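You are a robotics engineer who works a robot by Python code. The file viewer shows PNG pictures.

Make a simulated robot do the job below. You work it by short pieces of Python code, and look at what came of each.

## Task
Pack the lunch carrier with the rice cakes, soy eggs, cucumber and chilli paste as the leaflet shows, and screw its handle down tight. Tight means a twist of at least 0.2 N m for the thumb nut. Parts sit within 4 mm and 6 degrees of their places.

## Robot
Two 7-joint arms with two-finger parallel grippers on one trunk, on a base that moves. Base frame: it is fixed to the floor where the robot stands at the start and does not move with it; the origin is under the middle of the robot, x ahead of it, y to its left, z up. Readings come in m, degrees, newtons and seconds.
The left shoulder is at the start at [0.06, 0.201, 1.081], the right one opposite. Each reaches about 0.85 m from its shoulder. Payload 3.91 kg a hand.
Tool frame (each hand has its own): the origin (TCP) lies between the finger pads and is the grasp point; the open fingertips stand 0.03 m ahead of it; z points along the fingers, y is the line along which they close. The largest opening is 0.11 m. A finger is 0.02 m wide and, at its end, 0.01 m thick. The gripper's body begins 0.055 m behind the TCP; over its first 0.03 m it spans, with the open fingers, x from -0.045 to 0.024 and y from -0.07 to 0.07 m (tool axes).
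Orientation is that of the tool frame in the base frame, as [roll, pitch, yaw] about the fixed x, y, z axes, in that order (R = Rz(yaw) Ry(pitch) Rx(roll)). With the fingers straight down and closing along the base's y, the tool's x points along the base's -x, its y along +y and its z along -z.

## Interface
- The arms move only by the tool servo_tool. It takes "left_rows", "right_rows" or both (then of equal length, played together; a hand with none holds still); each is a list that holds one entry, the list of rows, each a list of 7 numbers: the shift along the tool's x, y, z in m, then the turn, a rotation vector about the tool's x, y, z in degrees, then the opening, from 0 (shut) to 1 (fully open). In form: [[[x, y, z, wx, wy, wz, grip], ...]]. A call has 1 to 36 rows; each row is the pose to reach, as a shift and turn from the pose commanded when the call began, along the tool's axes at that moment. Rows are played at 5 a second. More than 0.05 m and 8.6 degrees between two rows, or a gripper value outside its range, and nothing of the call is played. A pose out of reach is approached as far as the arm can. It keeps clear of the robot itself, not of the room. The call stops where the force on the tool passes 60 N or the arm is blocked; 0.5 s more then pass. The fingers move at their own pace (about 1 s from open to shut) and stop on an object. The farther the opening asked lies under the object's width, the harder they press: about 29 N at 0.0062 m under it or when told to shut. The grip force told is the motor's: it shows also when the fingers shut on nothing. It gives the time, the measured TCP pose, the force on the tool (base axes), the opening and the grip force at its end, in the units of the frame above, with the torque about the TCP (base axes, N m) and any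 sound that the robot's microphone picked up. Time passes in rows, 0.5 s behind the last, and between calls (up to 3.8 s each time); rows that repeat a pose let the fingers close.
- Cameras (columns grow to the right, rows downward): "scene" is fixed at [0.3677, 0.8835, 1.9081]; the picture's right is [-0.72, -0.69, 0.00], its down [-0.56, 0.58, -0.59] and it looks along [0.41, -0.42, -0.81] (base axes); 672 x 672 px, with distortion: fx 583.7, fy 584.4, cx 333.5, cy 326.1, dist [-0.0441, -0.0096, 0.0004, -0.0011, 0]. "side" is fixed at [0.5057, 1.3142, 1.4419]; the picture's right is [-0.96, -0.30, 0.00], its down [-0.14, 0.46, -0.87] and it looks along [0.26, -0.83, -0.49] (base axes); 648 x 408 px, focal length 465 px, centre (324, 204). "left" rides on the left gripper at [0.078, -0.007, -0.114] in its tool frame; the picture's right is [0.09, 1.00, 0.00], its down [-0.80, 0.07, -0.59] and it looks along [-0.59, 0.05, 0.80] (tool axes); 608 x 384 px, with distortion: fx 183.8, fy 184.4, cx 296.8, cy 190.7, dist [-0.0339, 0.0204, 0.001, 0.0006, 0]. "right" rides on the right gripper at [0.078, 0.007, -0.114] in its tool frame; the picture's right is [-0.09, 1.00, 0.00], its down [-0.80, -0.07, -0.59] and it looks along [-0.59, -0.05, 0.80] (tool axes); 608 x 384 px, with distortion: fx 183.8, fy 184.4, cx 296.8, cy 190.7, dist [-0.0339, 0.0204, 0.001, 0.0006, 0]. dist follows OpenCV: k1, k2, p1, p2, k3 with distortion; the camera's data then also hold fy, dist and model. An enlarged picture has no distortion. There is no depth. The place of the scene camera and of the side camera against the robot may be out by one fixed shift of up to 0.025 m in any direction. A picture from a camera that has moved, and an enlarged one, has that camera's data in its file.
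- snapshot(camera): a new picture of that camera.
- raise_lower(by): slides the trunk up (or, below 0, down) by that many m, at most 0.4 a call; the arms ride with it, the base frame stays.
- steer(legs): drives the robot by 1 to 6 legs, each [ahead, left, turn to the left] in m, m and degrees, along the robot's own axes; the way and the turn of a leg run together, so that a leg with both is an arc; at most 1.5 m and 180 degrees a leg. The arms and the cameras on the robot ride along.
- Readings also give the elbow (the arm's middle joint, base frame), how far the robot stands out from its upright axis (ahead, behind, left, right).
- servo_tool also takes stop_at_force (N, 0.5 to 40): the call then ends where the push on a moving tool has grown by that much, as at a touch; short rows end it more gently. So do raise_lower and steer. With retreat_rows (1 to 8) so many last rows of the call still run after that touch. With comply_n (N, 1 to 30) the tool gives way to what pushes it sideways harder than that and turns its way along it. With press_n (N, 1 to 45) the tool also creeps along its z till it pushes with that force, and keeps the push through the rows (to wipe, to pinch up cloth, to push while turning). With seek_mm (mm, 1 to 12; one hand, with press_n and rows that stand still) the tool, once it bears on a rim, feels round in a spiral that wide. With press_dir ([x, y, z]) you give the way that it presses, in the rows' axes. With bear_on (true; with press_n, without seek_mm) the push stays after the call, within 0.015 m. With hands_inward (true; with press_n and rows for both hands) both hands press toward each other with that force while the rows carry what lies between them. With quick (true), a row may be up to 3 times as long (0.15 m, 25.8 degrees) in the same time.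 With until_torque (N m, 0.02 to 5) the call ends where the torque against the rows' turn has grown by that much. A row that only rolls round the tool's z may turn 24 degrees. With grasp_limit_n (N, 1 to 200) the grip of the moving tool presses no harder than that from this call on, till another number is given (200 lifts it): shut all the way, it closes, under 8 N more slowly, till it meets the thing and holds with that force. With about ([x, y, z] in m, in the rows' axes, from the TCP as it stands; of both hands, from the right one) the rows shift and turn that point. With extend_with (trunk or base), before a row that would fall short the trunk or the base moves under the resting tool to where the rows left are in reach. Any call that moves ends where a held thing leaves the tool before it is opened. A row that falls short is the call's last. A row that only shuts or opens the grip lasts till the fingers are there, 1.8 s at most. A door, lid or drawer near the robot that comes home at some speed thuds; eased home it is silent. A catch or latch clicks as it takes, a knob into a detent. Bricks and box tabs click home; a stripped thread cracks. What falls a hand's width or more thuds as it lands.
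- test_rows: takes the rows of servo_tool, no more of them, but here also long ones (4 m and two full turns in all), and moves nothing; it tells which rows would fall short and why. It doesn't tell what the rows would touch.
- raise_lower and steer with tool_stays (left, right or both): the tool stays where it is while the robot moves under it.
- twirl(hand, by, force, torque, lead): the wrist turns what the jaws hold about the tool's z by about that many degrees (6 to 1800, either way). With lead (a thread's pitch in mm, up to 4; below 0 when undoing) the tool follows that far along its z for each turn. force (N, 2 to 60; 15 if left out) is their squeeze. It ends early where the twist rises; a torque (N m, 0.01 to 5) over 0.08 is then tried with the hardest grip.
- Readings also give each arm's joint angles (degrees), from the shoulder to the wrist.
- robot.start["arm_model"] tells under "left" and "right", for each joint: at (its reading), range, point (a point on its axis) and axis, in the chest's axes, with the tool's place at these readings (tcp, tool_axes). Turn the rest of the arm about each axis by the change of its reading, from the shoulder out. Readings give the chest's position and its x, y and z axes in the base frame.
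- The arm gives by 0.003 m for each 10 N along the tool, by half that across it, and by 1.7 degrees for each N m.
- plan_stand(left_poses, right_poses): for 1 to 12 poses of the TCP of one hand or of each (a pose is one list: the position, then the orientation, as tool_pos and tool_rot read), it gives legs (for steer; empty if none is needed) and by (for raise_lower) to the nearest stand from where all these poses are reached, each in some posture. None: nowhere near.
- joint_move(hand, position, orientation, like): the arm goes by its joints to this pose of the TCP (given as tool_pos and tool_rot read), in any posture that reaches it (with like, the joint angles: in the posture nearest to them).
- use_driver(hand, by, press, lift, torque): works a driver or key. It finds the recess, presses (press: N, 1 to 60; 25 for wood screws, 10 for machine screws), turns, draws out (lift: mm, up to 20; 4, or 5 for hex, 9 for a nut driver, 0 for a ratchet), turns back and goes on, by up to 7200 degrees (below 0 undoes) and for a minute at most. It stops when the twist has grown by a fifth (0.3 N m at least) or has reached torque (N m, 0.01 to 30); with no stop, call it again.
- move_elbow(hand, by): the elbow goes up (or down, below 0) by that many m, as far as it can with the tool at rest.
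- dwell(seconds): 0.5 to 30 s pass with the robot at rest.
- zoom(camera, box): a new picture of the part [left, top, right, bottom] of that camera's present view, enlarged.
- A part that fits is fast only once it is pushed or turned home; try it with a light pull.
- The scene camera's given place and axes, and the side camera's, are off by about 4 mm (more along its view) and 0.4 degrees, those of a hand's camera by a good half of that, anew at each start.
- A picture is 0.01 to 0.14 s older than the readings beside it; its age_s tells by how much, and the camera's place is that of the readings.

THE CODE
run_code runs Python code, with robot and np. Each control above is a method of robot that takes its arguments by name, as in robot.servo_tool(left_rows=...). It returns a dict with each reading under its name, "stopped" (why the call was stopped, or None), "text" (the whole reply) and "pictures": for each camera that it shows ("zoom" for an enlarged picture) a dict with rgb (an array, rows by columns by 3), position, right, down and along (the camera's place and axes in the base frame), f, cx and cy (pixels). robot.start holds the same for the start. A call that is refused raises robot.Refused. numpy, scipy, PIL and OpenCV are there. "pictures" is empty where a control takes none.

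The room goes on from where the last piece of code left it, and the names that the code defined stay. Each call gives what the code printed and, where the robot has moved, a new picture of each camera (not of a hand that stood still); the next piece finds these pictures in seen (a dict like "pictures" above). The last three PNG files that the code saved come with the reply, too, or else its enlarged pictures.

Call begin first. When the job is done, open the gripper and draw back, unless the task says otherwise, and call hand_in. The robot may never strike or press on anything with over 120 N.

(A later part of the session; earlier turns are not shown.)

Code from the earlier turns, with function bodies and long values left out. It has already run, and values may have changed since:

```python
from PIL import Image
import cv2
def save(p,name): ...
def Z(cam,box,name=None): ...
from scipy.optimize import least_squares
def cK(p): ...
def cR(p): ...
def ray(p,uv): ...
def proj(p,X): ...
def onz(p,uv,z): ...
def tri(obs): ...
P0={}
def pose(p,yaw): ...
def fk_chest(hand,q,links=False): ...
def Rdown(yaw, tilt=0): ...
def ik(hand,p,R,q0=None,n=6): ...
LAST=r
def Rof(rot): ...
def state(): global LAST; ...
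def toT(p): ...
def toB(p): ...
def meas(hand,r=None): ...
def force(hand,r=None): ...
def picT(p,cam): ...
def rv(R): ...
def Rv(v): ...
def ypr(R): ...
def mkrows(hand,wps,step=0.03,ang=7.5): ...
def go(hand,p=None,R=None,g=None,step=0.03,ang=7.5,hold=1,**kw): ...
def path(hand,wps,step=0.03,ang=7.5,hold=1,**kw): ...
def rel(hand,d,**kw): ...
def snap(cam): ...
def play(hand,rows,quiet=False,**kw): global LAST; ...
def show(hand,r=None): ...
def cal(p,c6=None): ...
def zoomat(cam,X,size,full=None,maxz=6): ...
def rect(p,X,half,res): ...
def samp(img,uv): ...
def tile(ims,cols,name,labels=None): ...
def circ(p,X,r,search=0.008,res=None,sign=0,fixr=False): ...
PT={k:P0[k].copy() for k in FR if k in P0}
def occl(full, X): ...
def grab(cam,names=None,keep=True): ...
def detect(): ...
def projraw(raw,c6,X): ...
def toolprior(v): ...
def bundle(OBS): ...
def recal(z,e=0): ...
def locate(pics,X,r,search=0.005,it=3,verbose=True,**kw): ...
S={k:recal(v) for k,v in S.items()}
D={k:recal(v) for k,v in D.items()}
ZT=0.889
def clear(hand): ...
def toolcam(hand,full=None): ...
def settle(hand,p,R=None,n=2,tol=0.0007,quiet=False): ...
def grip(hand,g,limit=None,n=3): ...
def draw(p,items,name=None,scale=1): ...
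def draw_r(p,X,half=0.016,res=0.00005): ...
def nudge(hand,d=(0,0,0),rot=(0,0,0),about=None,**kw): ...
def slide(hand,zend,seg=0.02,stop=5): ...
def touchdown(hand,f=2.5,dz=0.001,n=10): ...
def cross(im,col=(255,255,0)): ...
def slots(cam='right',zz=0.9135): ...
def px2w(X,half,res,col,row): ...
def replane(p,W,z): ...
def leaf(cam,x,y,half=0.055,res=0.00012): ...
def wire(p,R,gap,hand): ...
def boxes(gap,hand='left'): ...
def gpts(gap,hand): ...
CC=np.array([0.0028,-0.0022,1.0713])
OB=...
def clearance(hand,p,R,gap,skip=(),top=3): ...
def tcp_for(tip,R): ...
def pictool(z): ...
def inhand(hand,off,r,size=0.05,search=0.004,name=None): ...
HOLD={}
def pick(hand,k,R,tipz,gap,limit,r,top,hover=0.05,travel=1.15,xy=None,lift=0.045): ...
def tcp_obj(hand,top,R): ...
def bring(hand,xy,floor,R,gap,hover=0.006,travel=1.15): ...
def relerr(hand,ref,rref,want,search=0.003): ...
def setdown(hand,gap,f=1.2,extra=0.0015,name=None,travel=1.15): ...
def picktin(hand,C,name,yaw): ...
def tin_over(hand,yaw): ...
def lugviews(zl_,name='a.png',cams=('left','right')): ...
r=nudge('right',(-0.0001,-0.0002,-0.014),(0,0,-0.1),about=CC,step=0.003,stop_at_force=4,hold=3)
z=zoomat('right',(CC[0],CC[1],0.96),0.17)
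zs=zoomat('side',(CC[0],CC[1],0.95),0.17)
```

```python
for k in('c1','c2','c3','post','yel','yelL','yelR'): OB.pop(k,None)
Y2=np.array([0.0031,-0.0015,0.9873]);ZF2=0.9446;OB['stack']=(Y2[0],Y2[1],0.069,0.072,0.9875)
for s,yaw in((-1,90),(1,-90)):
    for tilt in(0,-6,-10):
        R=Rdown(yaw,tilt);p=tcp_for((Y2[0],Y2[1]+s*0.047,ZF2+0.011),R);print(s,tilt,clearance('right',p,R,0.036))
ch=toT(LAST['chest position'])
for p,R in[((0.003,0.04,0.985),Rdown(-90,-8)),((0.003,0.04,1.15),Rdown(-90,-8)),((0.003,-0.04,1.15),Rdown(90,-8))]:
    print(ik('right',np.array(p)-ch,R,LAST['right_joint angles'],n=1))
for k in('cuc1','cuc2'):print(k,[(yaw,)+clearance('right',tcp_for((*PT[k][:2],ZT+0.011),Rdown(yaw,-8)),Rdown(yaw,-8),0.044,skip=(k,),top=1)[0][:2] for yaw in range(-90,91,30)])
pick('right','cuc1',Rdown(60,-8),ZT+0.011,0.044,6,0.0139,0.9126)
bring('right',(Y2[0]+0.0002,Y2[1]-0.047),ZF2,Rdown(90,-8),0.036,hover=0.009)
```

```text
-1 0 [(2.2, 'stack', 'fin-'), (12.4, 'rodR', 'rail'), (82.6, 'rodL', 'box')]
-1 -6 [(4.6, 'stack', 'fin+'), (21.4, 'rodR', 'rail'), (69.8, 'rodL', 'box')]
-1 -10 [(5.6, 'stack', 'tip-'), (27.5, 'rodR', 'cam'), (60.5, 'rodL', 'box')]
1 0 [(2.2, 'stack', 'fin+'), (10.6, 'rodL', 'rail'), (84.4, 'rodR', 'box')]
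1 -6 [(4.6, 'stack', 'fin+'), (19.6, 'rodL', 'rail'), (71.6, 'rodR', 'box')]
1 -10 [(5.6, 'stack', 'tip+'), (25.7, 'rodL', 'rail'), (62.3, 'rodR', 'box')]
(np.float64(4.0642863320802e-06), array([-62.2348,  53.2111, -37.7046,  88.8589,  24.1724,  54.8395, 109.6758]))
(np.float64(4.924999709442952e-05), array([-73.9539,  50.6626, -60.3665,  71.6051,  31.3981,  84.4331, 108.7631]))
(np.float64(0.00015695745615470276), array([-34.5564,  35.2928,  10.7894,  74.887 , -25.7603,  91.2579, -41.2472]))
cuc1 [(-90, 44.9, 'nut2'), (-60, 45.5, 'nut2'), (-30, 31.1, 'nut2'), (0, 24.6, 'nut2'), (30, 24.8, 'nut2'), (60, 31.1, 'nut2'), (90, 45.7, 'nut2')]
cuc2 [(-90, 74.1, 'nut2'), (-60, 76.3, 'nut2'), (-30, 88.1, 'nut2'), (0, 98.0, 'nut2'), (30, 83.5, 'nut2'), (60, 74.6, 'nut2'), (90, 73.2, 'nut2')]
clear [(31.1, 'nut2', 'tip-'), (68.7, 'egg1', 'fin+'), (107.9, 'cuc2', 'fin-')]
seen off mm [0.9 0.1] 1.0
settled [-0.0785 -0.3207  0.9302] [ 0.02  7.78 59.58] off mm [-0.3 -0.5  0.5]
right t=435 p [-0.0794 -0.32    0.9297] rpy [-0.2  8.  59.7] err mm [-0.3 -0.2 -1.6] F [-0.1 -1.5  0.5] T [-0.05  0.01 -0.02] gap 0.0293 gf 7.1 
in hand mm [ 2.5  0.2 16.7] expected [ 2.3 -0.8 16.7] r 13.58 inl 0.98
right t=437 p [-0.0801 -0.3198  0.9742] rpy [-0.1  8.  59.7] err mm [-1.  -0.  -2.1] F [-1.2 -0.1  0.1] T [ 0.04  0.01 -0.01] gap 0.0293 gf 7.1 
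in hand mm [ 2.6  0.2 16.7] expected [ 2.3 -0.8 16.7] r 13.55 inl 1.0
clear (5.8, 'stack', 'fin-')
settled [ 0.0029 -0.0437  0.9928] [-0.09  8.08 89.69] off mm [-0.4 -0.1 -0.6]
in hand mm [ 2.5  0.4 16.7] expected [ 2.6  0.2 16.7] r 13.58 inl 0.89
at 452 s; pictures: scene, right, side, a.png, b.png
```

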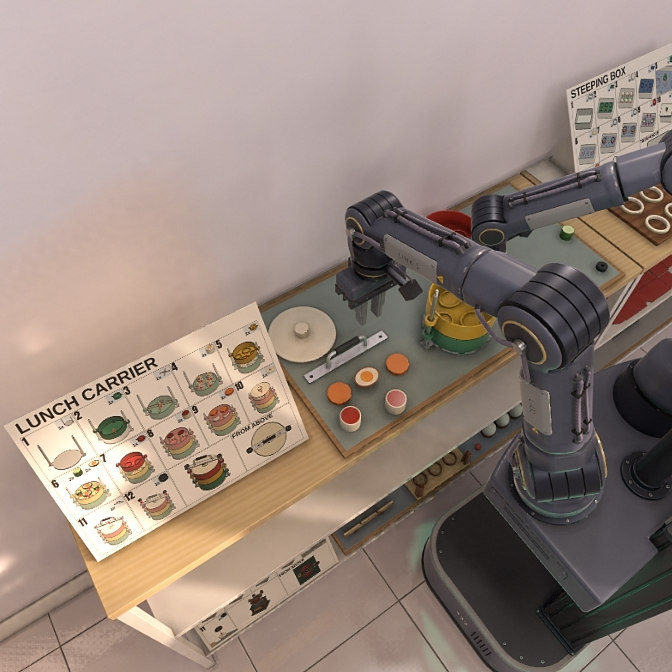

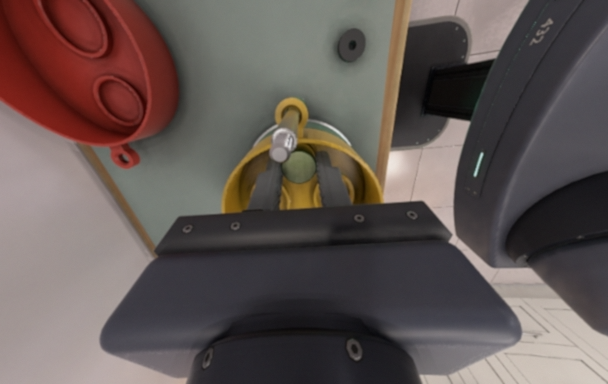

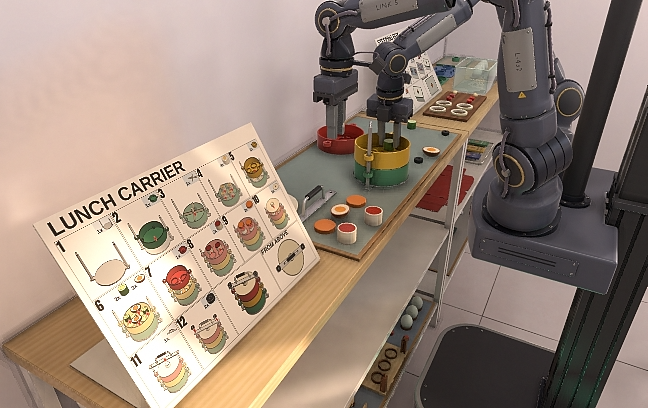

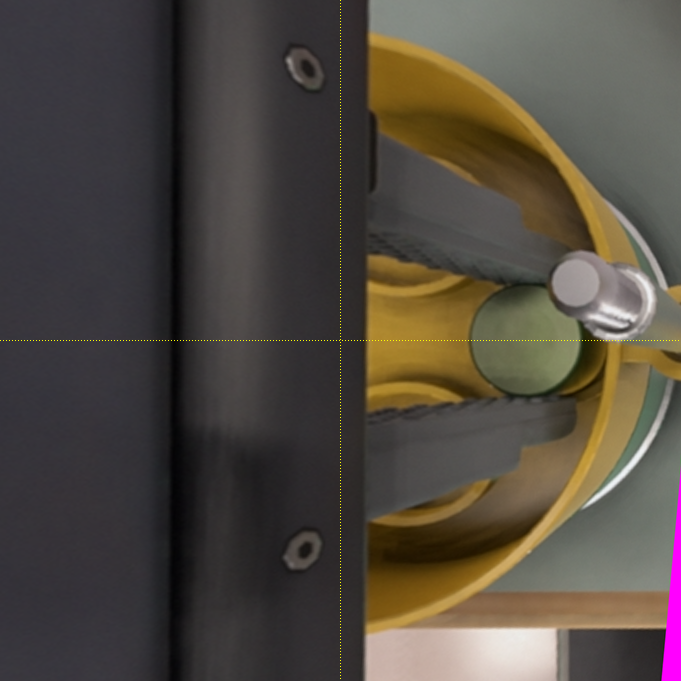

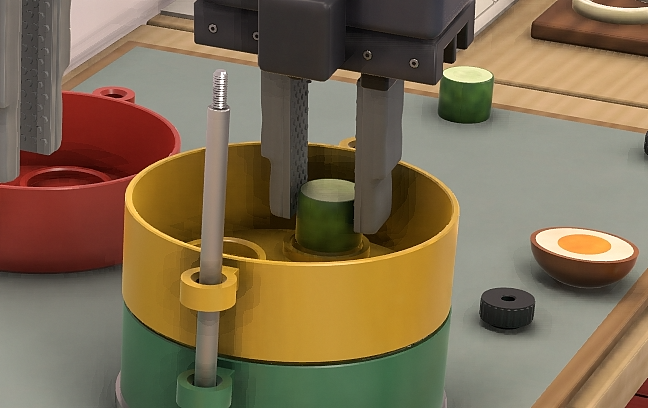

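```python
H=HOLD['right']
LUGR2=Y2+[0.00045,-0.087,-0.003];LUGL2=Y2+[-0.00045,0.087,-0.003]
d,z,a=relerr('right',LUGR2,0.0115,H['top']);draw(z,[(a[0],a[1])],'a.png')
zl=zoomat('left',H['top'],0.05)
ring=circ(zl,(H['top'][0],H['top'][1],0.9505),0.0193,0.003);cu=circ(zl,H['top']+[0,0,0.0088],0.0139,0.003)
print('left view ring',ring,'\ncuc',cu,'diff',(cu[0]-ring[0])*1e3)
draw(zl,[(ring[0],ring[1]),(cu[0],cu[1])],'b.png',2);
```

```text
ref seen off [ 0.8 -1. ] r 11.34 inl 0.74 error mm [-1.3  1.3] height over place 7.8
left view ring (array([ 0.0018, -0.0521,  0.9505]), np.float64(0.01895417111388017), np.float64(0.0003054892002422428), np.float64(0.36666666666666664)) 
cuc (array([ 0.0015, -0.0473,  0.977 ]), np.float64(0.013865394715480522), np.float64(0.0001183114002646091), np.float64(0.8666666666666667)) diff [-0.3145  4.7814 26.5   ]
at 452 s; pictures: a.png, b.png
```

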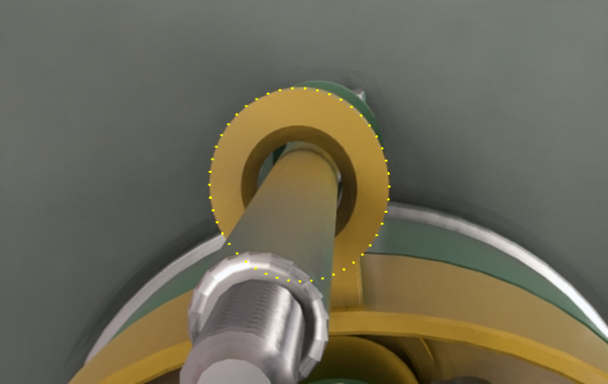

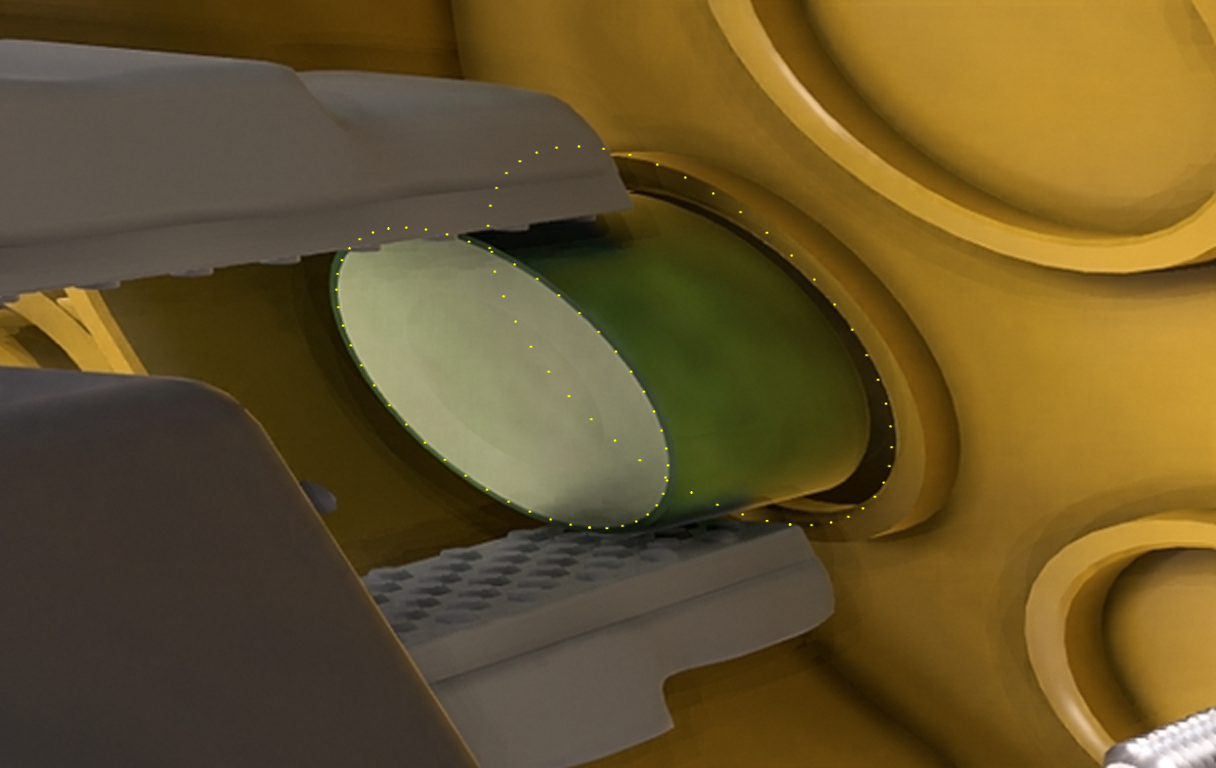

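```python
def align(hand,ref,rref,tol=0.0006,n=3,mininl=0.45):
    for i in range(n+1):
        d,z,a=relerr(hand,ref,rref,HOLD[hand]['top'])
        assert a[3]>mininl and np.abs(d).max()<0.004
        if np.abs(d).max()<tol or i==n: return d
        nudge(hand,(-0.8*d[0],-0.8*d[1],0),quiet=True)
d=align('right',LUGR2,0.0115)
if np.abs(d).max()<0.0009:
    setdown('right',0.036)
```

```text
ref seen off [ 0.8 -1. ] r 11.34 inl 0.76 error mm [-1.3  1.3] height over place 7.8
ref seen off [-0.4 -2.5] r 11.29 inl 0.7 error mm [-0.4 -0.3] height over place 7.9
  dz 3.6 F -0.7;  dz 1.6 F -0.6;  dz 1.9 F 0.1;  dz 1.9 F 3.5;
right t=459 p [ 0.0031 -0.0455  0.9859] rpy [-0.2  8.1 89.5] err mm [ 0.1 -0.3  0.1] F [-0.4  0.   3.3] T [-0.01 -0.   -0.01] gap 0.0293 gf 7.1 
right t=460 p [ 0.0028 -0.0439  0.9848] rpy [-0.   8.1 89.8] err mm [-0.1  1.2 -1. ] F [0.1 0.3 0. ] T [ 0.01 -0.01  0.02] gap 0.036 gf 0.1 
right t=462 p [ 0.0035 -0.0448  1.0248] rpy [-0.   8.1 89.8] err mm [ 0.6  0.4 -1. ] F [-0.9 -0.3 -0.7] T [-0.01  0.01  0.01] gap 0.036 gf 0.0 
placed off mm [ 0.3 -1. ] r 13.83 inl 1.0
at 468 s; pictures: scene, right, side, a.png
```

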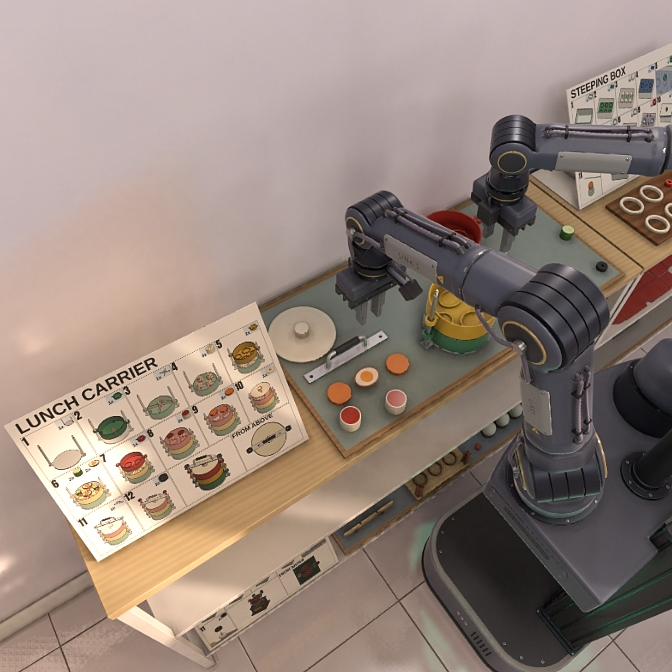

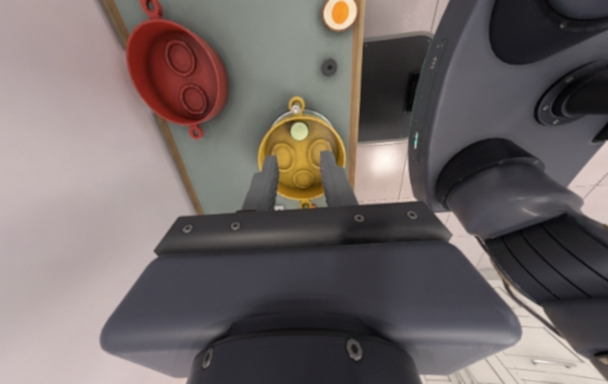

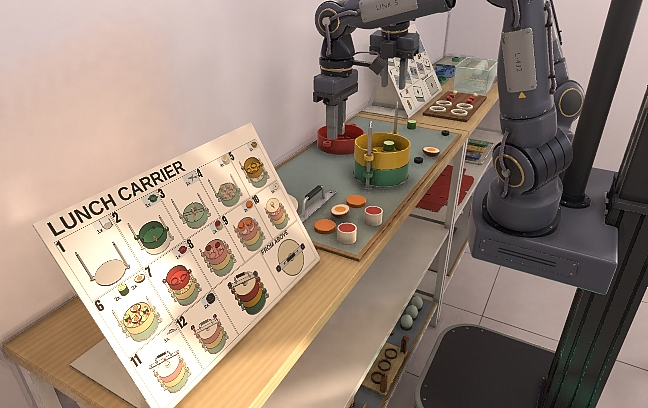

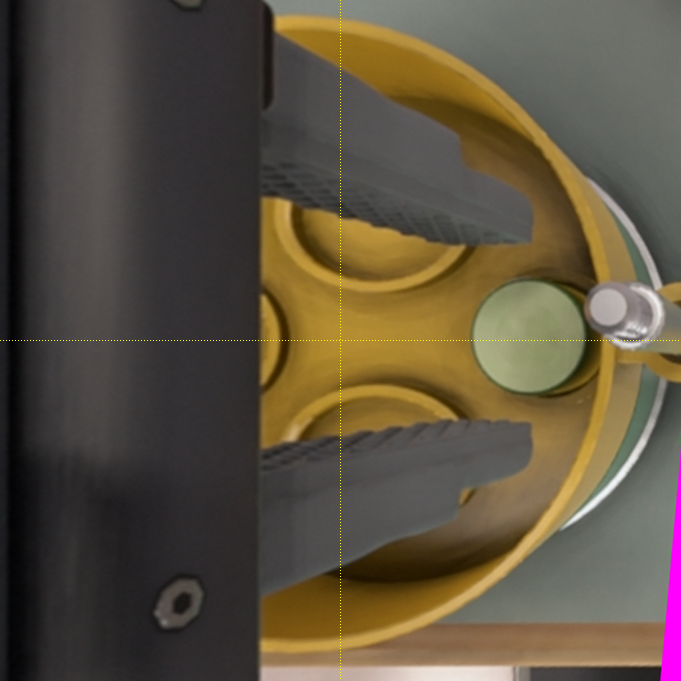

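```python
X=HOLD['right']['top'];locate([zoomat(c,X,0.04) for c in('left','right','side')],X,0.0139,search=0.003)
OB['cu1']=(X[0],X[1],0,0.015,0.969);ZF2=0.9452
go('left',(-0.02,0.29,1.16),Rdown(0),step=0.03)
go('right',(0.0,-0.2,1.15),Rdown(0,-8),step=0.03,quiet=True)
pick('right','cuc2',Rdown(-30,-8),ZT+0.011,0.044,6,0.0139,0.9126)
bring('right',(Y2[0]-0.0002,Y2[1]+0.047),ZF2,Rdown(-90,-8),0.036,hover=0.009)
print(clear('right'))
d=align('right',LUGL2,0.0115)
```

```text
[ 0.0033 -0.0495  0.9696] miss mm [0.65 0.71 0.1 ] r [13.89 13.87 13.93] inl [1. 1. 1.]
left t=470 p [-0.0215  0.2891  1.1574] rpy [0.1 0.  0.3] err mm [-1.5 -0.9 -2.6] F [-0.6  0.9 -0.2] T [-0.03 -0.02  0.  ] gap 0.0217 gf 0.1 
clear [(88.1, 'nut2', 'tip-'), (160.0, 'redR', 'rail'), (174.7, 'red', 'rail')]
seen off mm [0.1 0.3] 1.0
settled [ 0.0637 -0.4056  0.9296] [ -0.04   7.59 -29.82] off mm [ 0.8 -1.1 -0.2]
right t=485 p [ 0.0637 -0.4055  0.9301] rpy [ -0.1   7.9 -29.9] err mm [-0.1 -0.9 -1.4] F [0.2 0.5 0.9] T [ 0.02 -0.03  0.02] gap 0.0293 gf 5.2 
in hand mm [ 2.7 -0.1 17.6] expected [ 3.   1.  17.6] r 13.78 inl 1.0
right t=486 p [ 0.0624 -0.4055  0.9749] rpy [ -0.1   7.8 -29.9] err mm [-1.3 -1.  -1.6] F [ 0.5 -1.2 -0.6] T [ 0.01 -0.02 -0.02] gap 0.0293 gf 5.4 
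in hand mm [ 2.7 -0.1 17.6] expected [ 3.   1.  17.6] r 13.73 inl 1.0
clear (6.1, 'stack', 'fin-')
settled [0.0025 0.039  0.9949] [ -0.01   7.86 -90.34] off mm [-0.4 -1.3  0.1]
in hand mm [ 2.6  0.  17.6] expected [ 2.7 -0.1 17.6] r 13.71 inl 0.87
(array([-0.2289, -0.1206,  1.3618]), array([0.003 , 0.0096, 1.1985]), array([0.0031, 0.0378, 0.9955]))
ref seen off [-0.6  0.2] r 11.34 inl 0.69 error mm [-0.1 -1.3] height over place 8.8
ref seen off [-0.8  0.7] r 11.36 inl 0.7 error mm [0.1 0.3] height over place 9.1
at 504 s; pictures: scene, right, left, side, a.png, b.png
```

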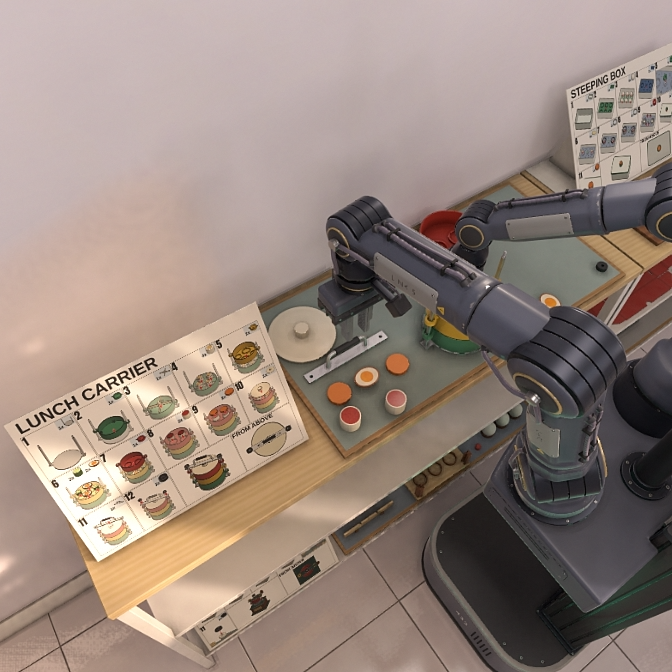

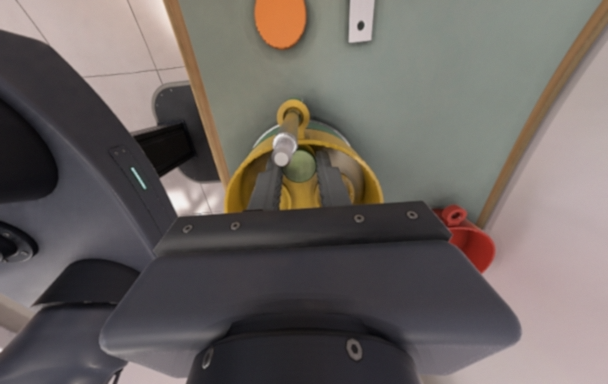

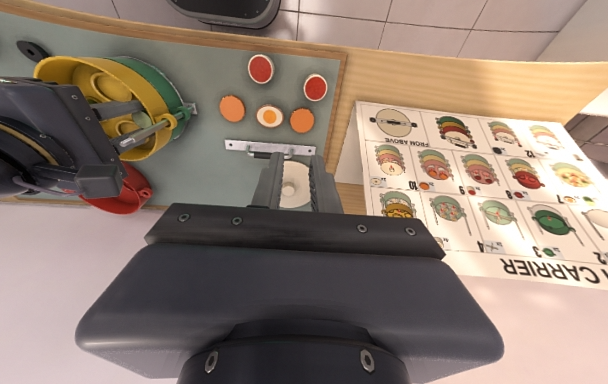

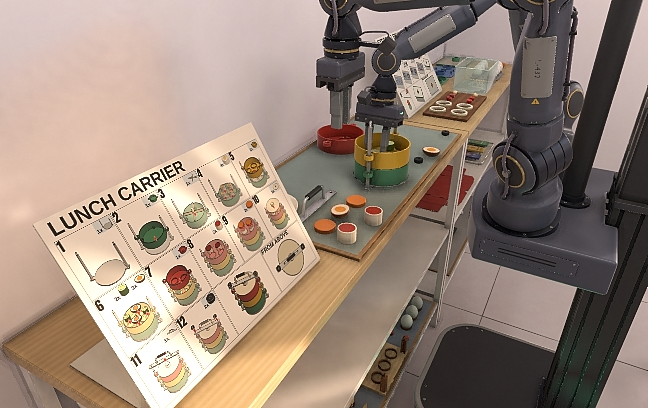

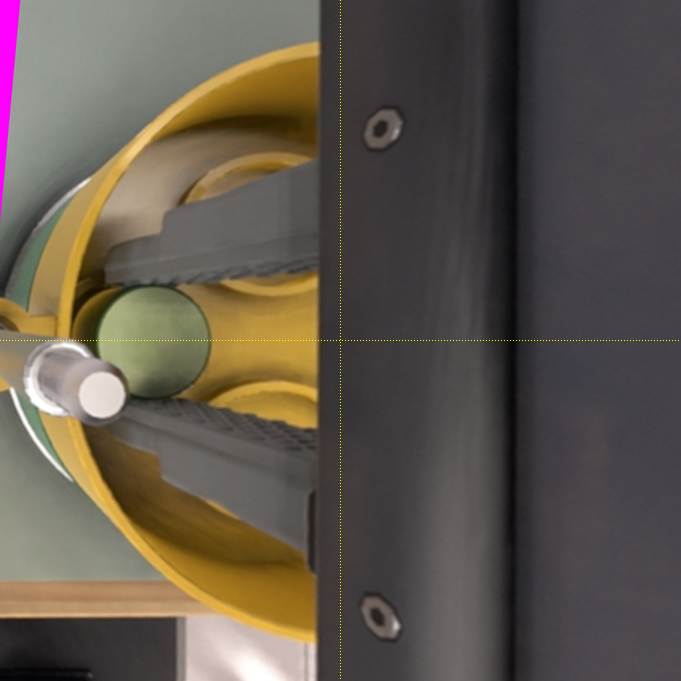

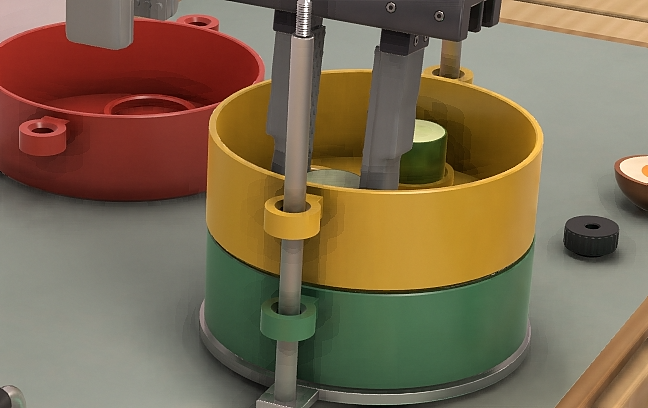

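```python
setdown('right',0.036,name='c.png')
X=HOLD['right']['top'];OB['cu2']=(X[0],X[1],0,0.015,0.969)
def egg(p,X):
    a=circ(p,X,0.013,0.005);X=a[0];res=0.0001
    im=rect(p,X,0.032,res);g=cv2.GaussianBlur(im[...,2].astype(np.float32)+im[...,1],(0,0),1.5);m=im.shape[0]//2
    an=np.linspace(0,2*np.pi,120,endpoint=False);t=np.arange(150,275,0.5);dv=np.c_[np.cos(an),np.sin(an)]
    pr=-np.gradient(samp(g,m+0.5+dv[:,None]*t[None,:,None]),axis=1);E=dv*t[pr.argmax(1)][:,None]
    def f(x):
        c,s=np.cos(x[4]),np.sin(x[4]);q=(E-x[:2])@np.array([[c,-s],[s,c]]);return (np.hypot(q[:,0]/x[2],q[:,1]/x[3])-1)*200
    o=min((least_squares(f,[0,0,245,185,a0],loss='cauchy',f_scale=1) for a0 in(0,0.8,1.57,2.3)),key=lambda o:o.cost);x=o.x
    if x[2]<x[3]: x[2],x[3],x[4]=x[3],x[2],x[4]+np.pi/2
    yaw=(-np.degrees(x[4])+90)%180-90   # of the long axis from the v axis
    print('egg',X,'yolk r',round(a[1]*1e3,2),round(a[3],2),'white offset mm',np.round(x[:2]*res*1e3,1),'axes',np.round(x[2:4]*res*1e3,1),'yaw',round(yaw,1),'inl',round(np.mean(np.abs(f(x))<2),2))
    im=im.copy();cv2.ellipse(im,(int(m+x[0]),int(m+x[1])),(int(x[2]),int(x[3])),np.degrees(x[4]),0,360,(0,255,255),1)
    return X,yaw,im
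path('right',[((0.0,-0.05,1.15),Rdown(-45)),((-0.06,-0.2,1.15),Rdown(60)),((-0.072,-0.195,1.0),Rdown(90))],step=0.03,hold=3,)
grip('right',0.068/0.11)
X1,y1,im1=egg(zoomat('right',PT['egg1'],0.06),PT['egg1']);X2,y2,im2=egg(zoomat('left',PT['egg2'],0.06),PT['egg2'])
egg(S['yel'],PT['egg1']);egg(S['cups'],PT['egg2'])
tile([im1,im2],2,'a.png');save(zoomat('side',PT['egg2'],0.05),'b.png')
```

```text
dz 0.9 F 1.0;  dz 0.9 F 0.5;  dz 0.9 F 1.0;  dz 0.4 F 3.0;
right t=510 p [0.0016 0.0405 0.9856] rpy [  0.    7.9 -90.2] err mm [-1.  -0.6  0.3] F [ 0.6 -0.6  2.8] T [-0.    0.01 -0.02] gap 0.0293 gf 6.0 
right t=511 p [0.004  0.0414 0.9863] rpy [  0.    7.9 -90.3] err mm [1.4 0.3 1. ] F [-0.1 -0.1  0.4] T [-0.03  0.01  0.  ] gap 0.0361 gf 0.0 
right t=514 p [0.003  0.04   1.0257] rpy [  0.1   7.9 -90.3] err mm [ 0.4 -1.1  0.4] F [ 0.3 -0.4  0.1] T [ 0.02 -0.02  0.01] gap 0.0361 gf 0.0 
placed off mm [-0.6 -0.6] r 13.85 inl 1.0
right t=526 p [-0.071  -0.1952  0.9984] rpy [ 0.  -0.2 89.8] err mm [ 1.  -0.2 -1.6] F [-0.2  0.1  0.2] T [ 0.01  0.02 -0.06] gap 0.0361 gf 0.0 
right t=528 p [-0.0713 -0.195   0.9988] rpy [ 0.  -0.1 89.7] err mm [ 0.7 -0.  -1.2] F [ 0.4 -0.5 -1.5] T [-0.01 -0.03  0.  ] gap 0.0679 gf 0.0 
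egg [-0.0709 -0.2055  0.9076] yolk r 12.87 1.0 white offset mm [ 0. -0.] axes [24.2 18.8] yaw 84.4 inl 1.0
egg [0.0015 0.2373 0.9076] yolk r 12.94 1.0 white offset mm [-0.  0.] axes [24.3 18.9] yaw 0.1 inl 1.0
egg [-0.0718 -0.2052  0.9076] yolk r 12.94 1.0 white offset mm [-0.1  0. ] axes [24.4 18.9] yaw 84.3 inl 1.0
egg [0.0018 0.2374 0.9076] yolk r 12.96 1.0 white offset mm [-0.  0.] axes [24.3 18.9] yaw 0.3 inl 1.0
at 528 s; pictures: scene, right, side, c.png, a.png, b.png
```

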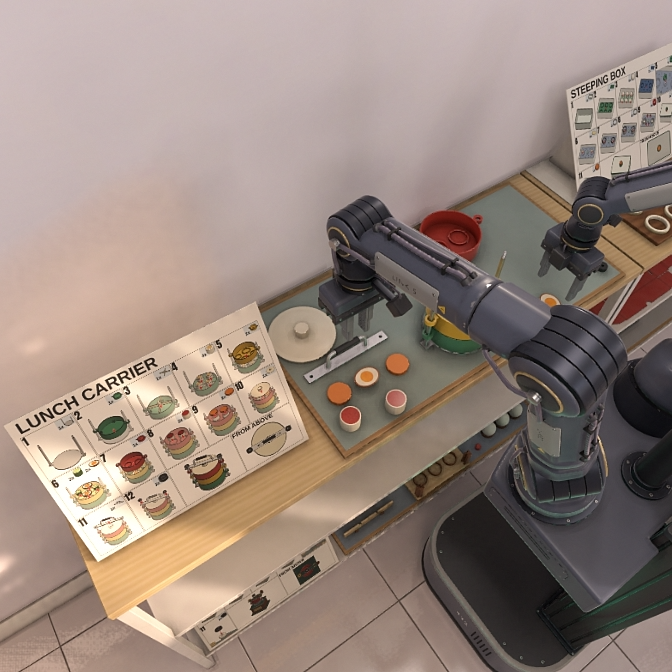

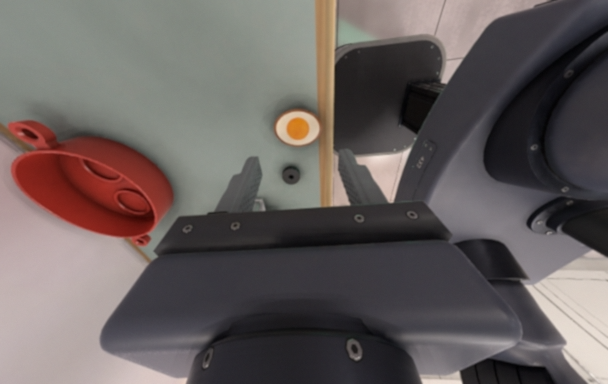

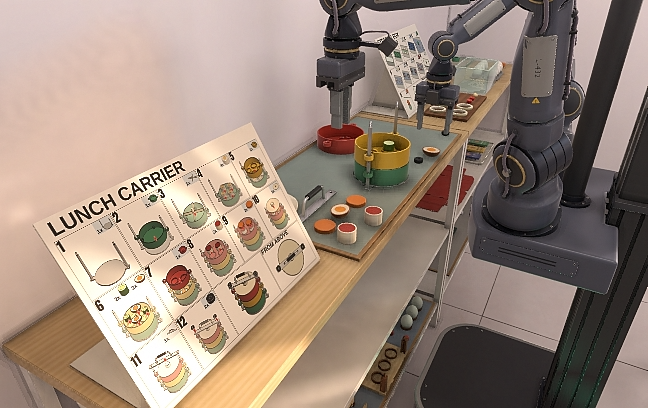

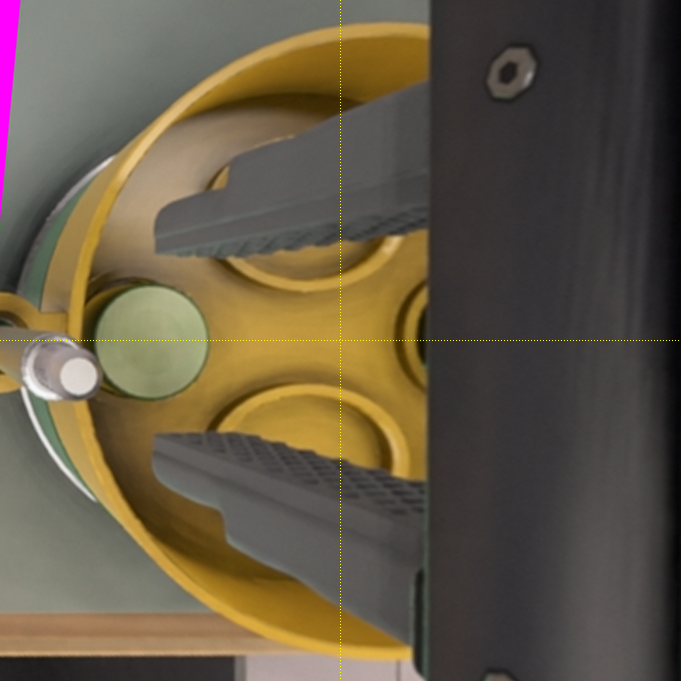

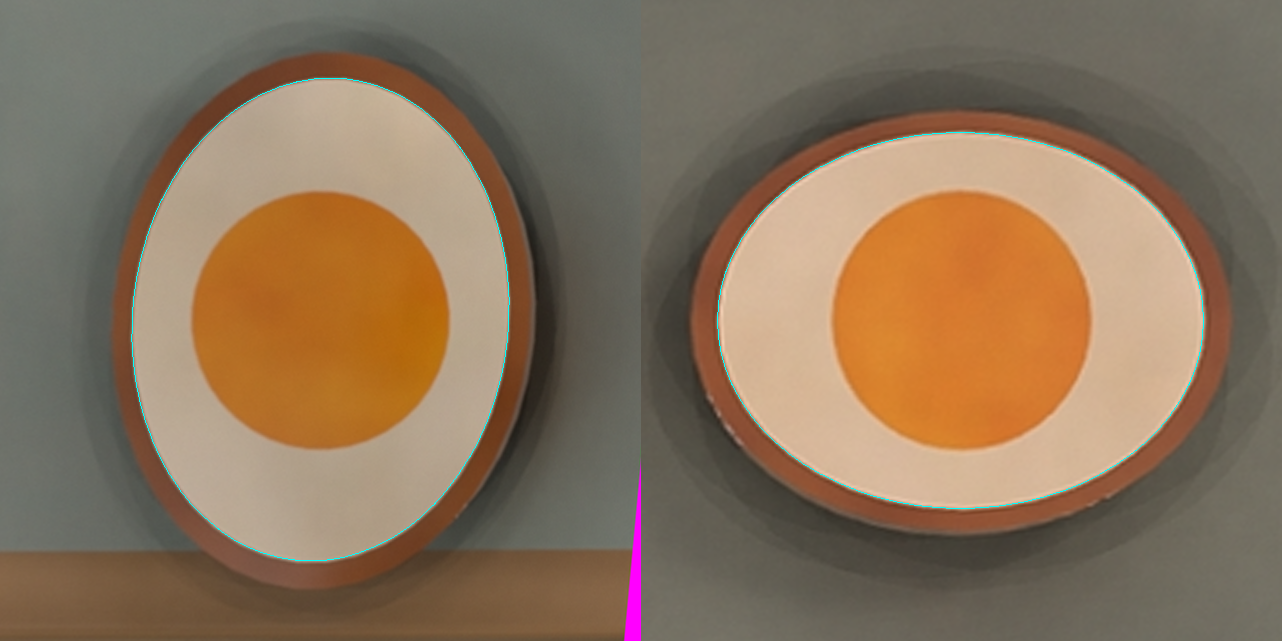

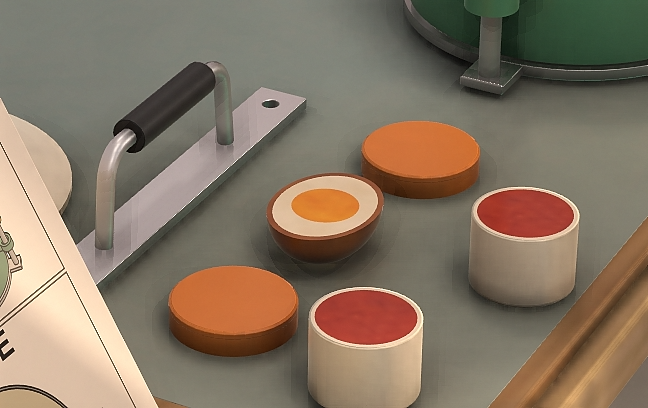

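```python
R=Rdown(0.3)
for s in(1,-1): print(clearance('right',tcp_for((Y2[0]+s*0.034,Y2[1],ZF2+0.010),R),R,0.061))
pick('right','egg1',Rdown(84.4),ZT+0.010,0.066,5,0.013,0.9076,travel=1.0)
def heldegg(hand):
    full=cal(snap(hand));p2,R2=pictool(full);X=p2+R2@HOLD[hand]['off'];X,yaw,im=egg(zoomat(hand,X,0.06,full),X);Image.fromarray(im).save('c.png');print('tool yaw',ypr(R2));return yaw-ypr(R2)[2]
dy=heldegg('right')
```

```text
[(4.5, 'stack', 'fin-'), (9.9, 'cu1', 'tip-'), (9.9, 'cu2', 'tip+')]
[(4.5, 'stack', 'fin+'), (9.9, 'cu1', 'tip-'), (9.9, 'cu2', 'tip+')]
clear [(50.0, 'nut1', 'tip-'), (82.8, 'rodR', 'box'), (95.5, 'stack', 'box')]
seen off mm [ 0.5 -0.4] 1.0
settled [-0.072  -0.2063  0.9299] [-0.1  -0.18 84.5 ] off mm [ 0.  -0.9  0.9]
right t=536 p [-0.0719 -0.2064  0.9305] rpy [ 0.2  0.  84.6] err mm [ 1.1 -0.3 -0.2] F [ 0.1 -0.1 -0.9] T [-0.    0.05  0.  ] gap 0.0531 gf 6.0 
in hand mm [-0.6  0.3 22.2] expected [-0.8  0.8 22.2] r 12.92 inl 1.0
right t=538 p [-0.0729 -0.2048  0.9754] rpy [ 0.2  0.  84.6] err mm [ 0.2  1.3 -0.3] F [ 0.7 -0.1  0.2] T [ 0.06  0.   -0.01] gap 0.0531 gf 6.3 
in hand mm [-0.6  0.3 22.2] expected [-0.8  0.8 22.2] r 12.92 inl 1.0
egg [-0.073  -0.2049  0.9525] yolk r 12.91 1.0 white offset mm [0. 0.] axes [24.4 18.9] yaw 84.4 inl 0.96
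tool yaw [ 0.2222  0.0145 84.5133]
at 538 s; pictures: scene, right, side, a.png, c.png
```

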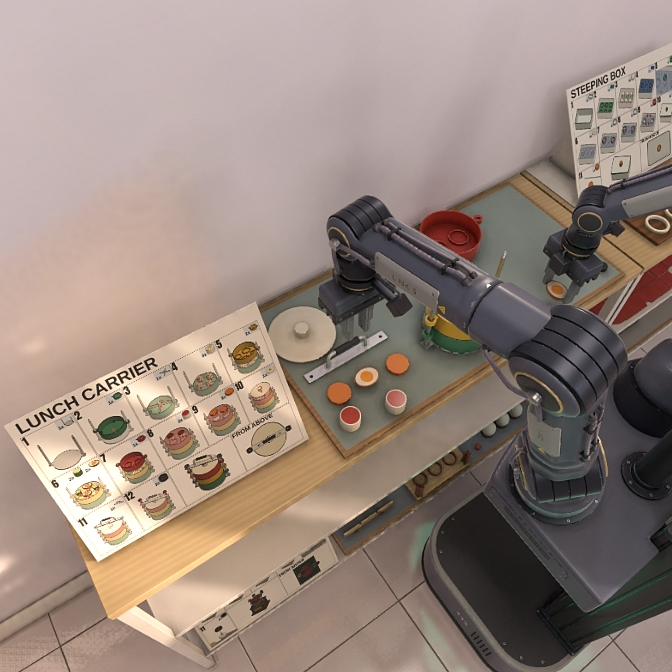

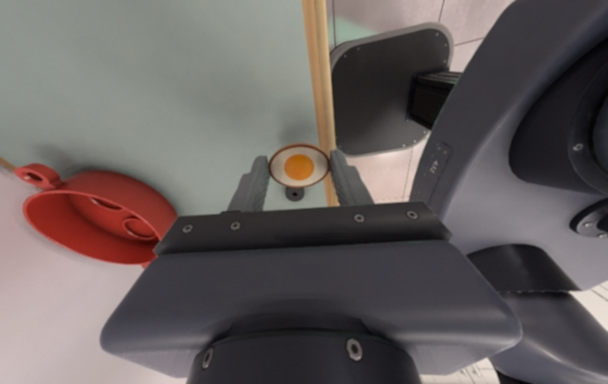

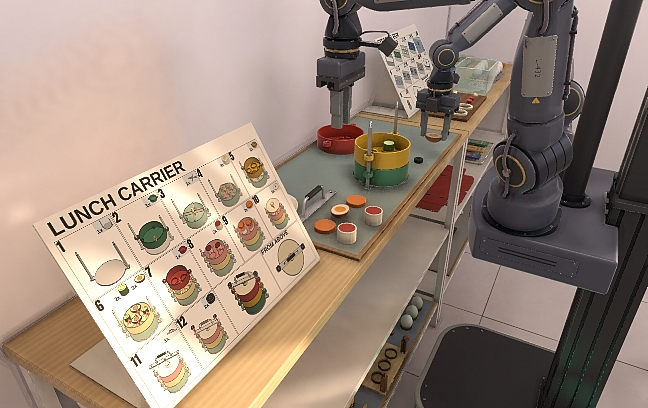

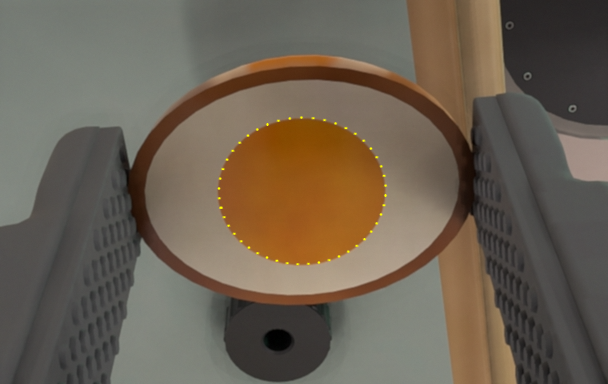

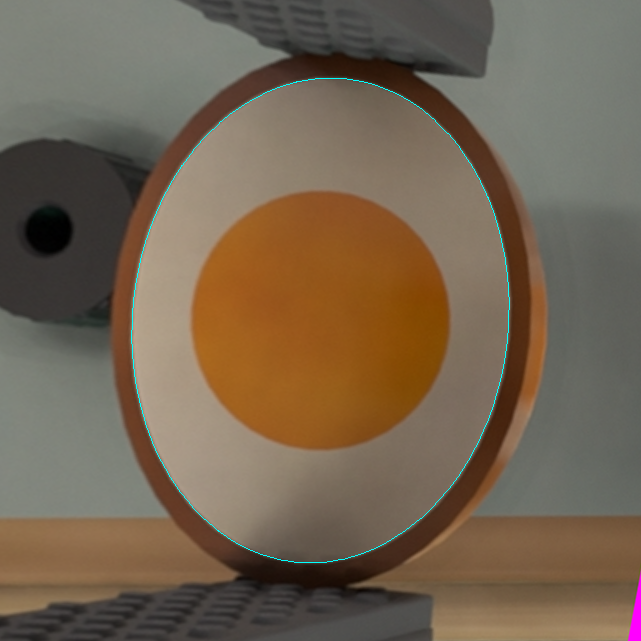

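```python
bring('right',(Y2[0]+0.034,Y2[1]+0.0002),ZF2,Rdown(0.3),0.060,hover=0.008)
dy=heldegg('right')
full=cal(snap('right'));p2,R2=pictool(full);Xh=p2+R2@HOLD['right']['off']
cs=[circ(zoomat('right',(Y2[0],Y2[1]+s*0.047,0.9692),0.04,full),(Y2[0],Y2[1]+s*0.047,0.9692),0.0139,0.003) for s in(1,-1)]
print(cs);print('egg from the middle of the cucumbers',(Xh-(cs[0][0]+cs[1][0])/2)*1e3)
z=zoomat('right',Y2,0.17,full);print(circ(z,Y2,0.0717,0.003,res=0.0002))
```

```text
clear (5.4, 'stack', 'fin-')
settled [ 0.0361 -0.0015  0.9939] [-0.03  0.18  0.32] off mm [-0.4 -0.1 -0.1]
in hand mm [-0.6 -0.  22.2] expected [-0.6  0.3 22.2] r 12.92 inl 1.0
egg [ 0.0367 -0.0013  0.9717] yolk r 12.9 1.0 white offset mm [0.  0.1] axes [24.4 18.9] yaw 0.6 inl 1.0
tool yaw [-0.0593  0.2695  0.3473]
[(array([0.0027, 0.0457, 0.9692]), np.float64(0.013836109469033402), np.float64(3.5808546821167584e-05), np.float64(1.0)), (array([ 0.0032, -0.0491,  0.9692]), np.float64(0.013961261881430157), np.float64(7.356066419013366e-05), np.float64(1.0))]
egg from the middle of the cucumbers [33.6917  0.2981  2.4637]
(array([ 0.0034, -0.0019,  0.9873]), np.float64(0.07154996111197048), np.float64(8.33505626480548e-05), np.float64(0.6111111111111112))
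at 553 s; pictures: scene, right, side, a.png, b.png, c.png
```

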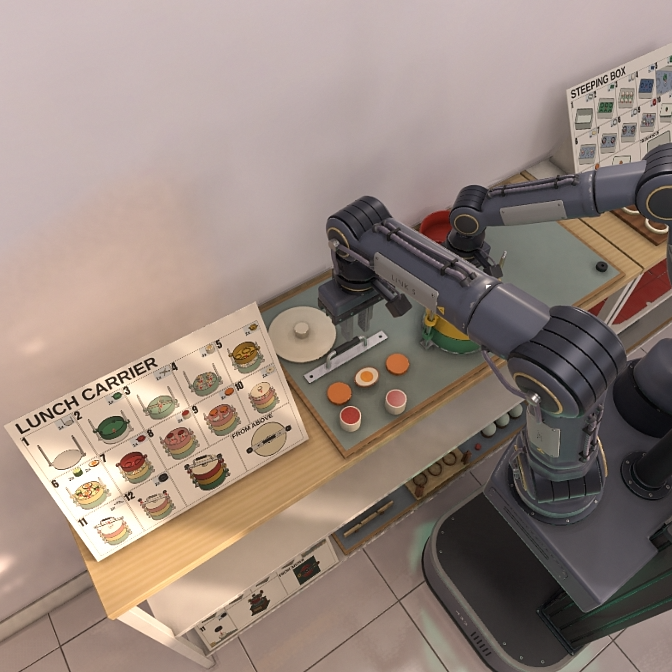

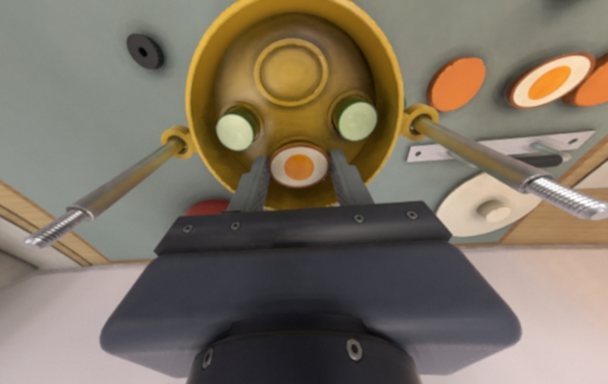

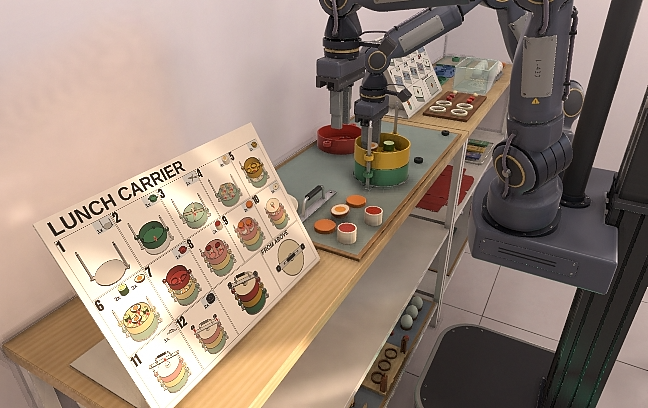

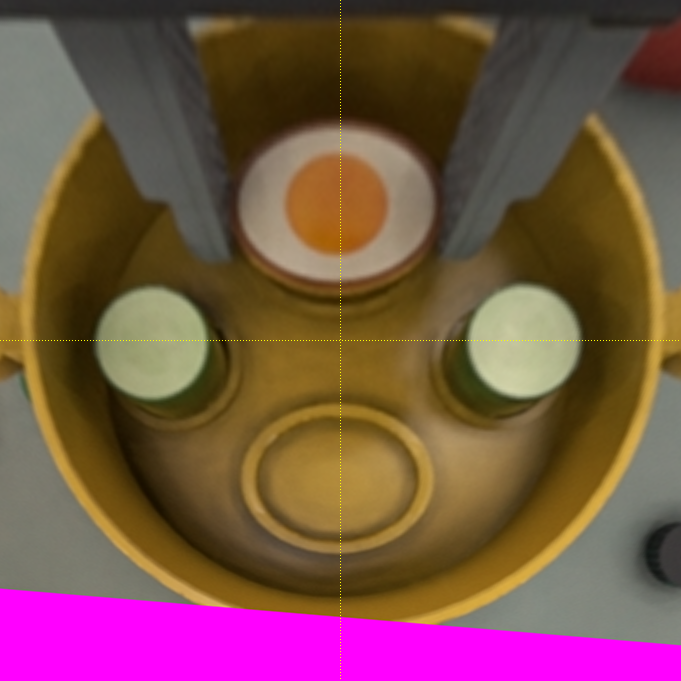

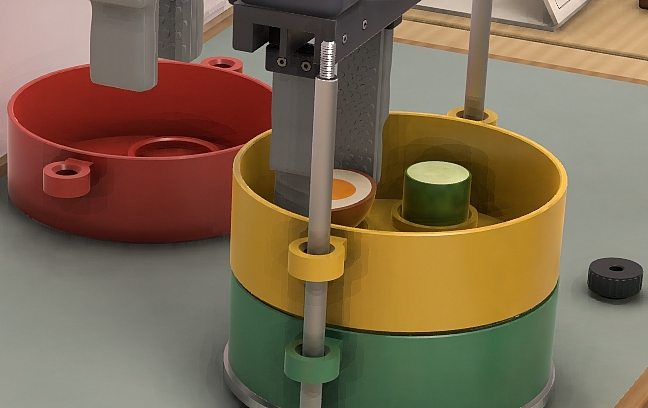

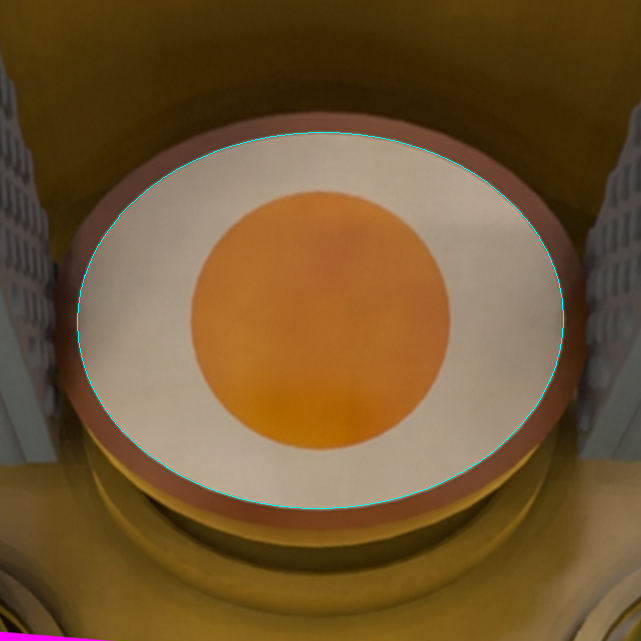

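```python
nudge('right',(0.0004,-0.0002,0),quiet=True)
setdown('right',0.060,name='d.png')
X=HOLD['right']['top'];OB['e1']=(X[0],X[1],0,0.021,0.964)
go('right',(0.0,-0.26,1.16),Rdown(0),step=0.035)
for k in('cap1','cap2'):
    P0[k]=locate([S['cups'],D['b'],zoomat('left',P0[k],0.06)],P0[k],0.0235,search=0.003);OB[k]=(P0[k][0],P0[k][1],0,0.024,P0[k][2])
pick('left','egg2',Rdown(0.2),ZT+0.0125,0.063,5.5,0.013,0.9076)
dy=heldegg('left')
```

```text
dz 1.9 F -0.6;  dz 1.0 F 0.7;  dz 1.7 F 0.0;  dz 0.2 F 0.7;  dz 0.0 F 2.5;
right t=561 p [ 0.0357 -0.003   0.9865] rpy [ 0.4  0.  -0.1] err mm [-0.  -1.1  1.3] F [0.6 0.5 2. ] T [-0.01  0.02 -0.04] gap 0.0531 gf 6.3 
right t=562 p [ 0.0369 -0.0035  0.9847] rpy [ 0.4  0.  -0.1] err mm [ 1.2 -1.7 -0.5] F [-0.1  0.6  0.1] T [-0.01 -0.   -0.01] gap 0.0599 gf 0.0 
right t=564 p [ 0.0367 -0.0024  1.0263] rpy [ 0.4  0.  -0.1] err mm [ 1.  -0.5  1.1] F [ 0.2  0.7 -0.1] T [ 0.03 -0.01 -0.03] gap 0.0599 gf 0.0 
placed off mm [ 0.5 -1.8] r 12.96 inl 1.0
right t=572 p [-0.0001 -0.2617  1.1576] rpy [ 0.2 -0.3 -0.1] err mm [-0.1 -1.7 -2.4] F [ 1.1  1.  -0.3] T [ 0.   -0.02  0.04] gap 0.0599 gf 0.1 
[0.0063 0.3015 0.899 ] miss mm [0.51 0.2  0.39] r [23.55 23.76 23.52] inl [1. 1. 1.]
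[-0.0041  0.1648  0.8989] miss mm [0.5  0.08 0.45] r [23.53 23.88 23.55] inl [1.   0.99 1.  ]
clear [(2.5, 'cap1', 'tip+'), (7.5, 'cap2', 'tip-'), (37.3, 'cup1', 'fin+')]
Traceback (most recent call last):
  File "code67", line 7, in <module>
    pick('left','egg2',Rdown(0.2),ZT+0.0125,0.063,5.5,0.013,0.9076)
    ~~~~^^^^^^^^^^^^^^^^^^^^^^^^^^^^^^^^^^^^^^^^^^^^^^^^^^^^^^^^^^^
  File "code42", line 13, in pick
    p=tcp_for((xy[0],xy[1],tipz),R);c=clearance(hand,p,R,gap,skip=(k,));print('clear',c);assert c[0][0]>2.5
                                                                                                ^^^^^^^^^^^
AssertionError
at 573 s; pictures: scene, right, side, d.png
```

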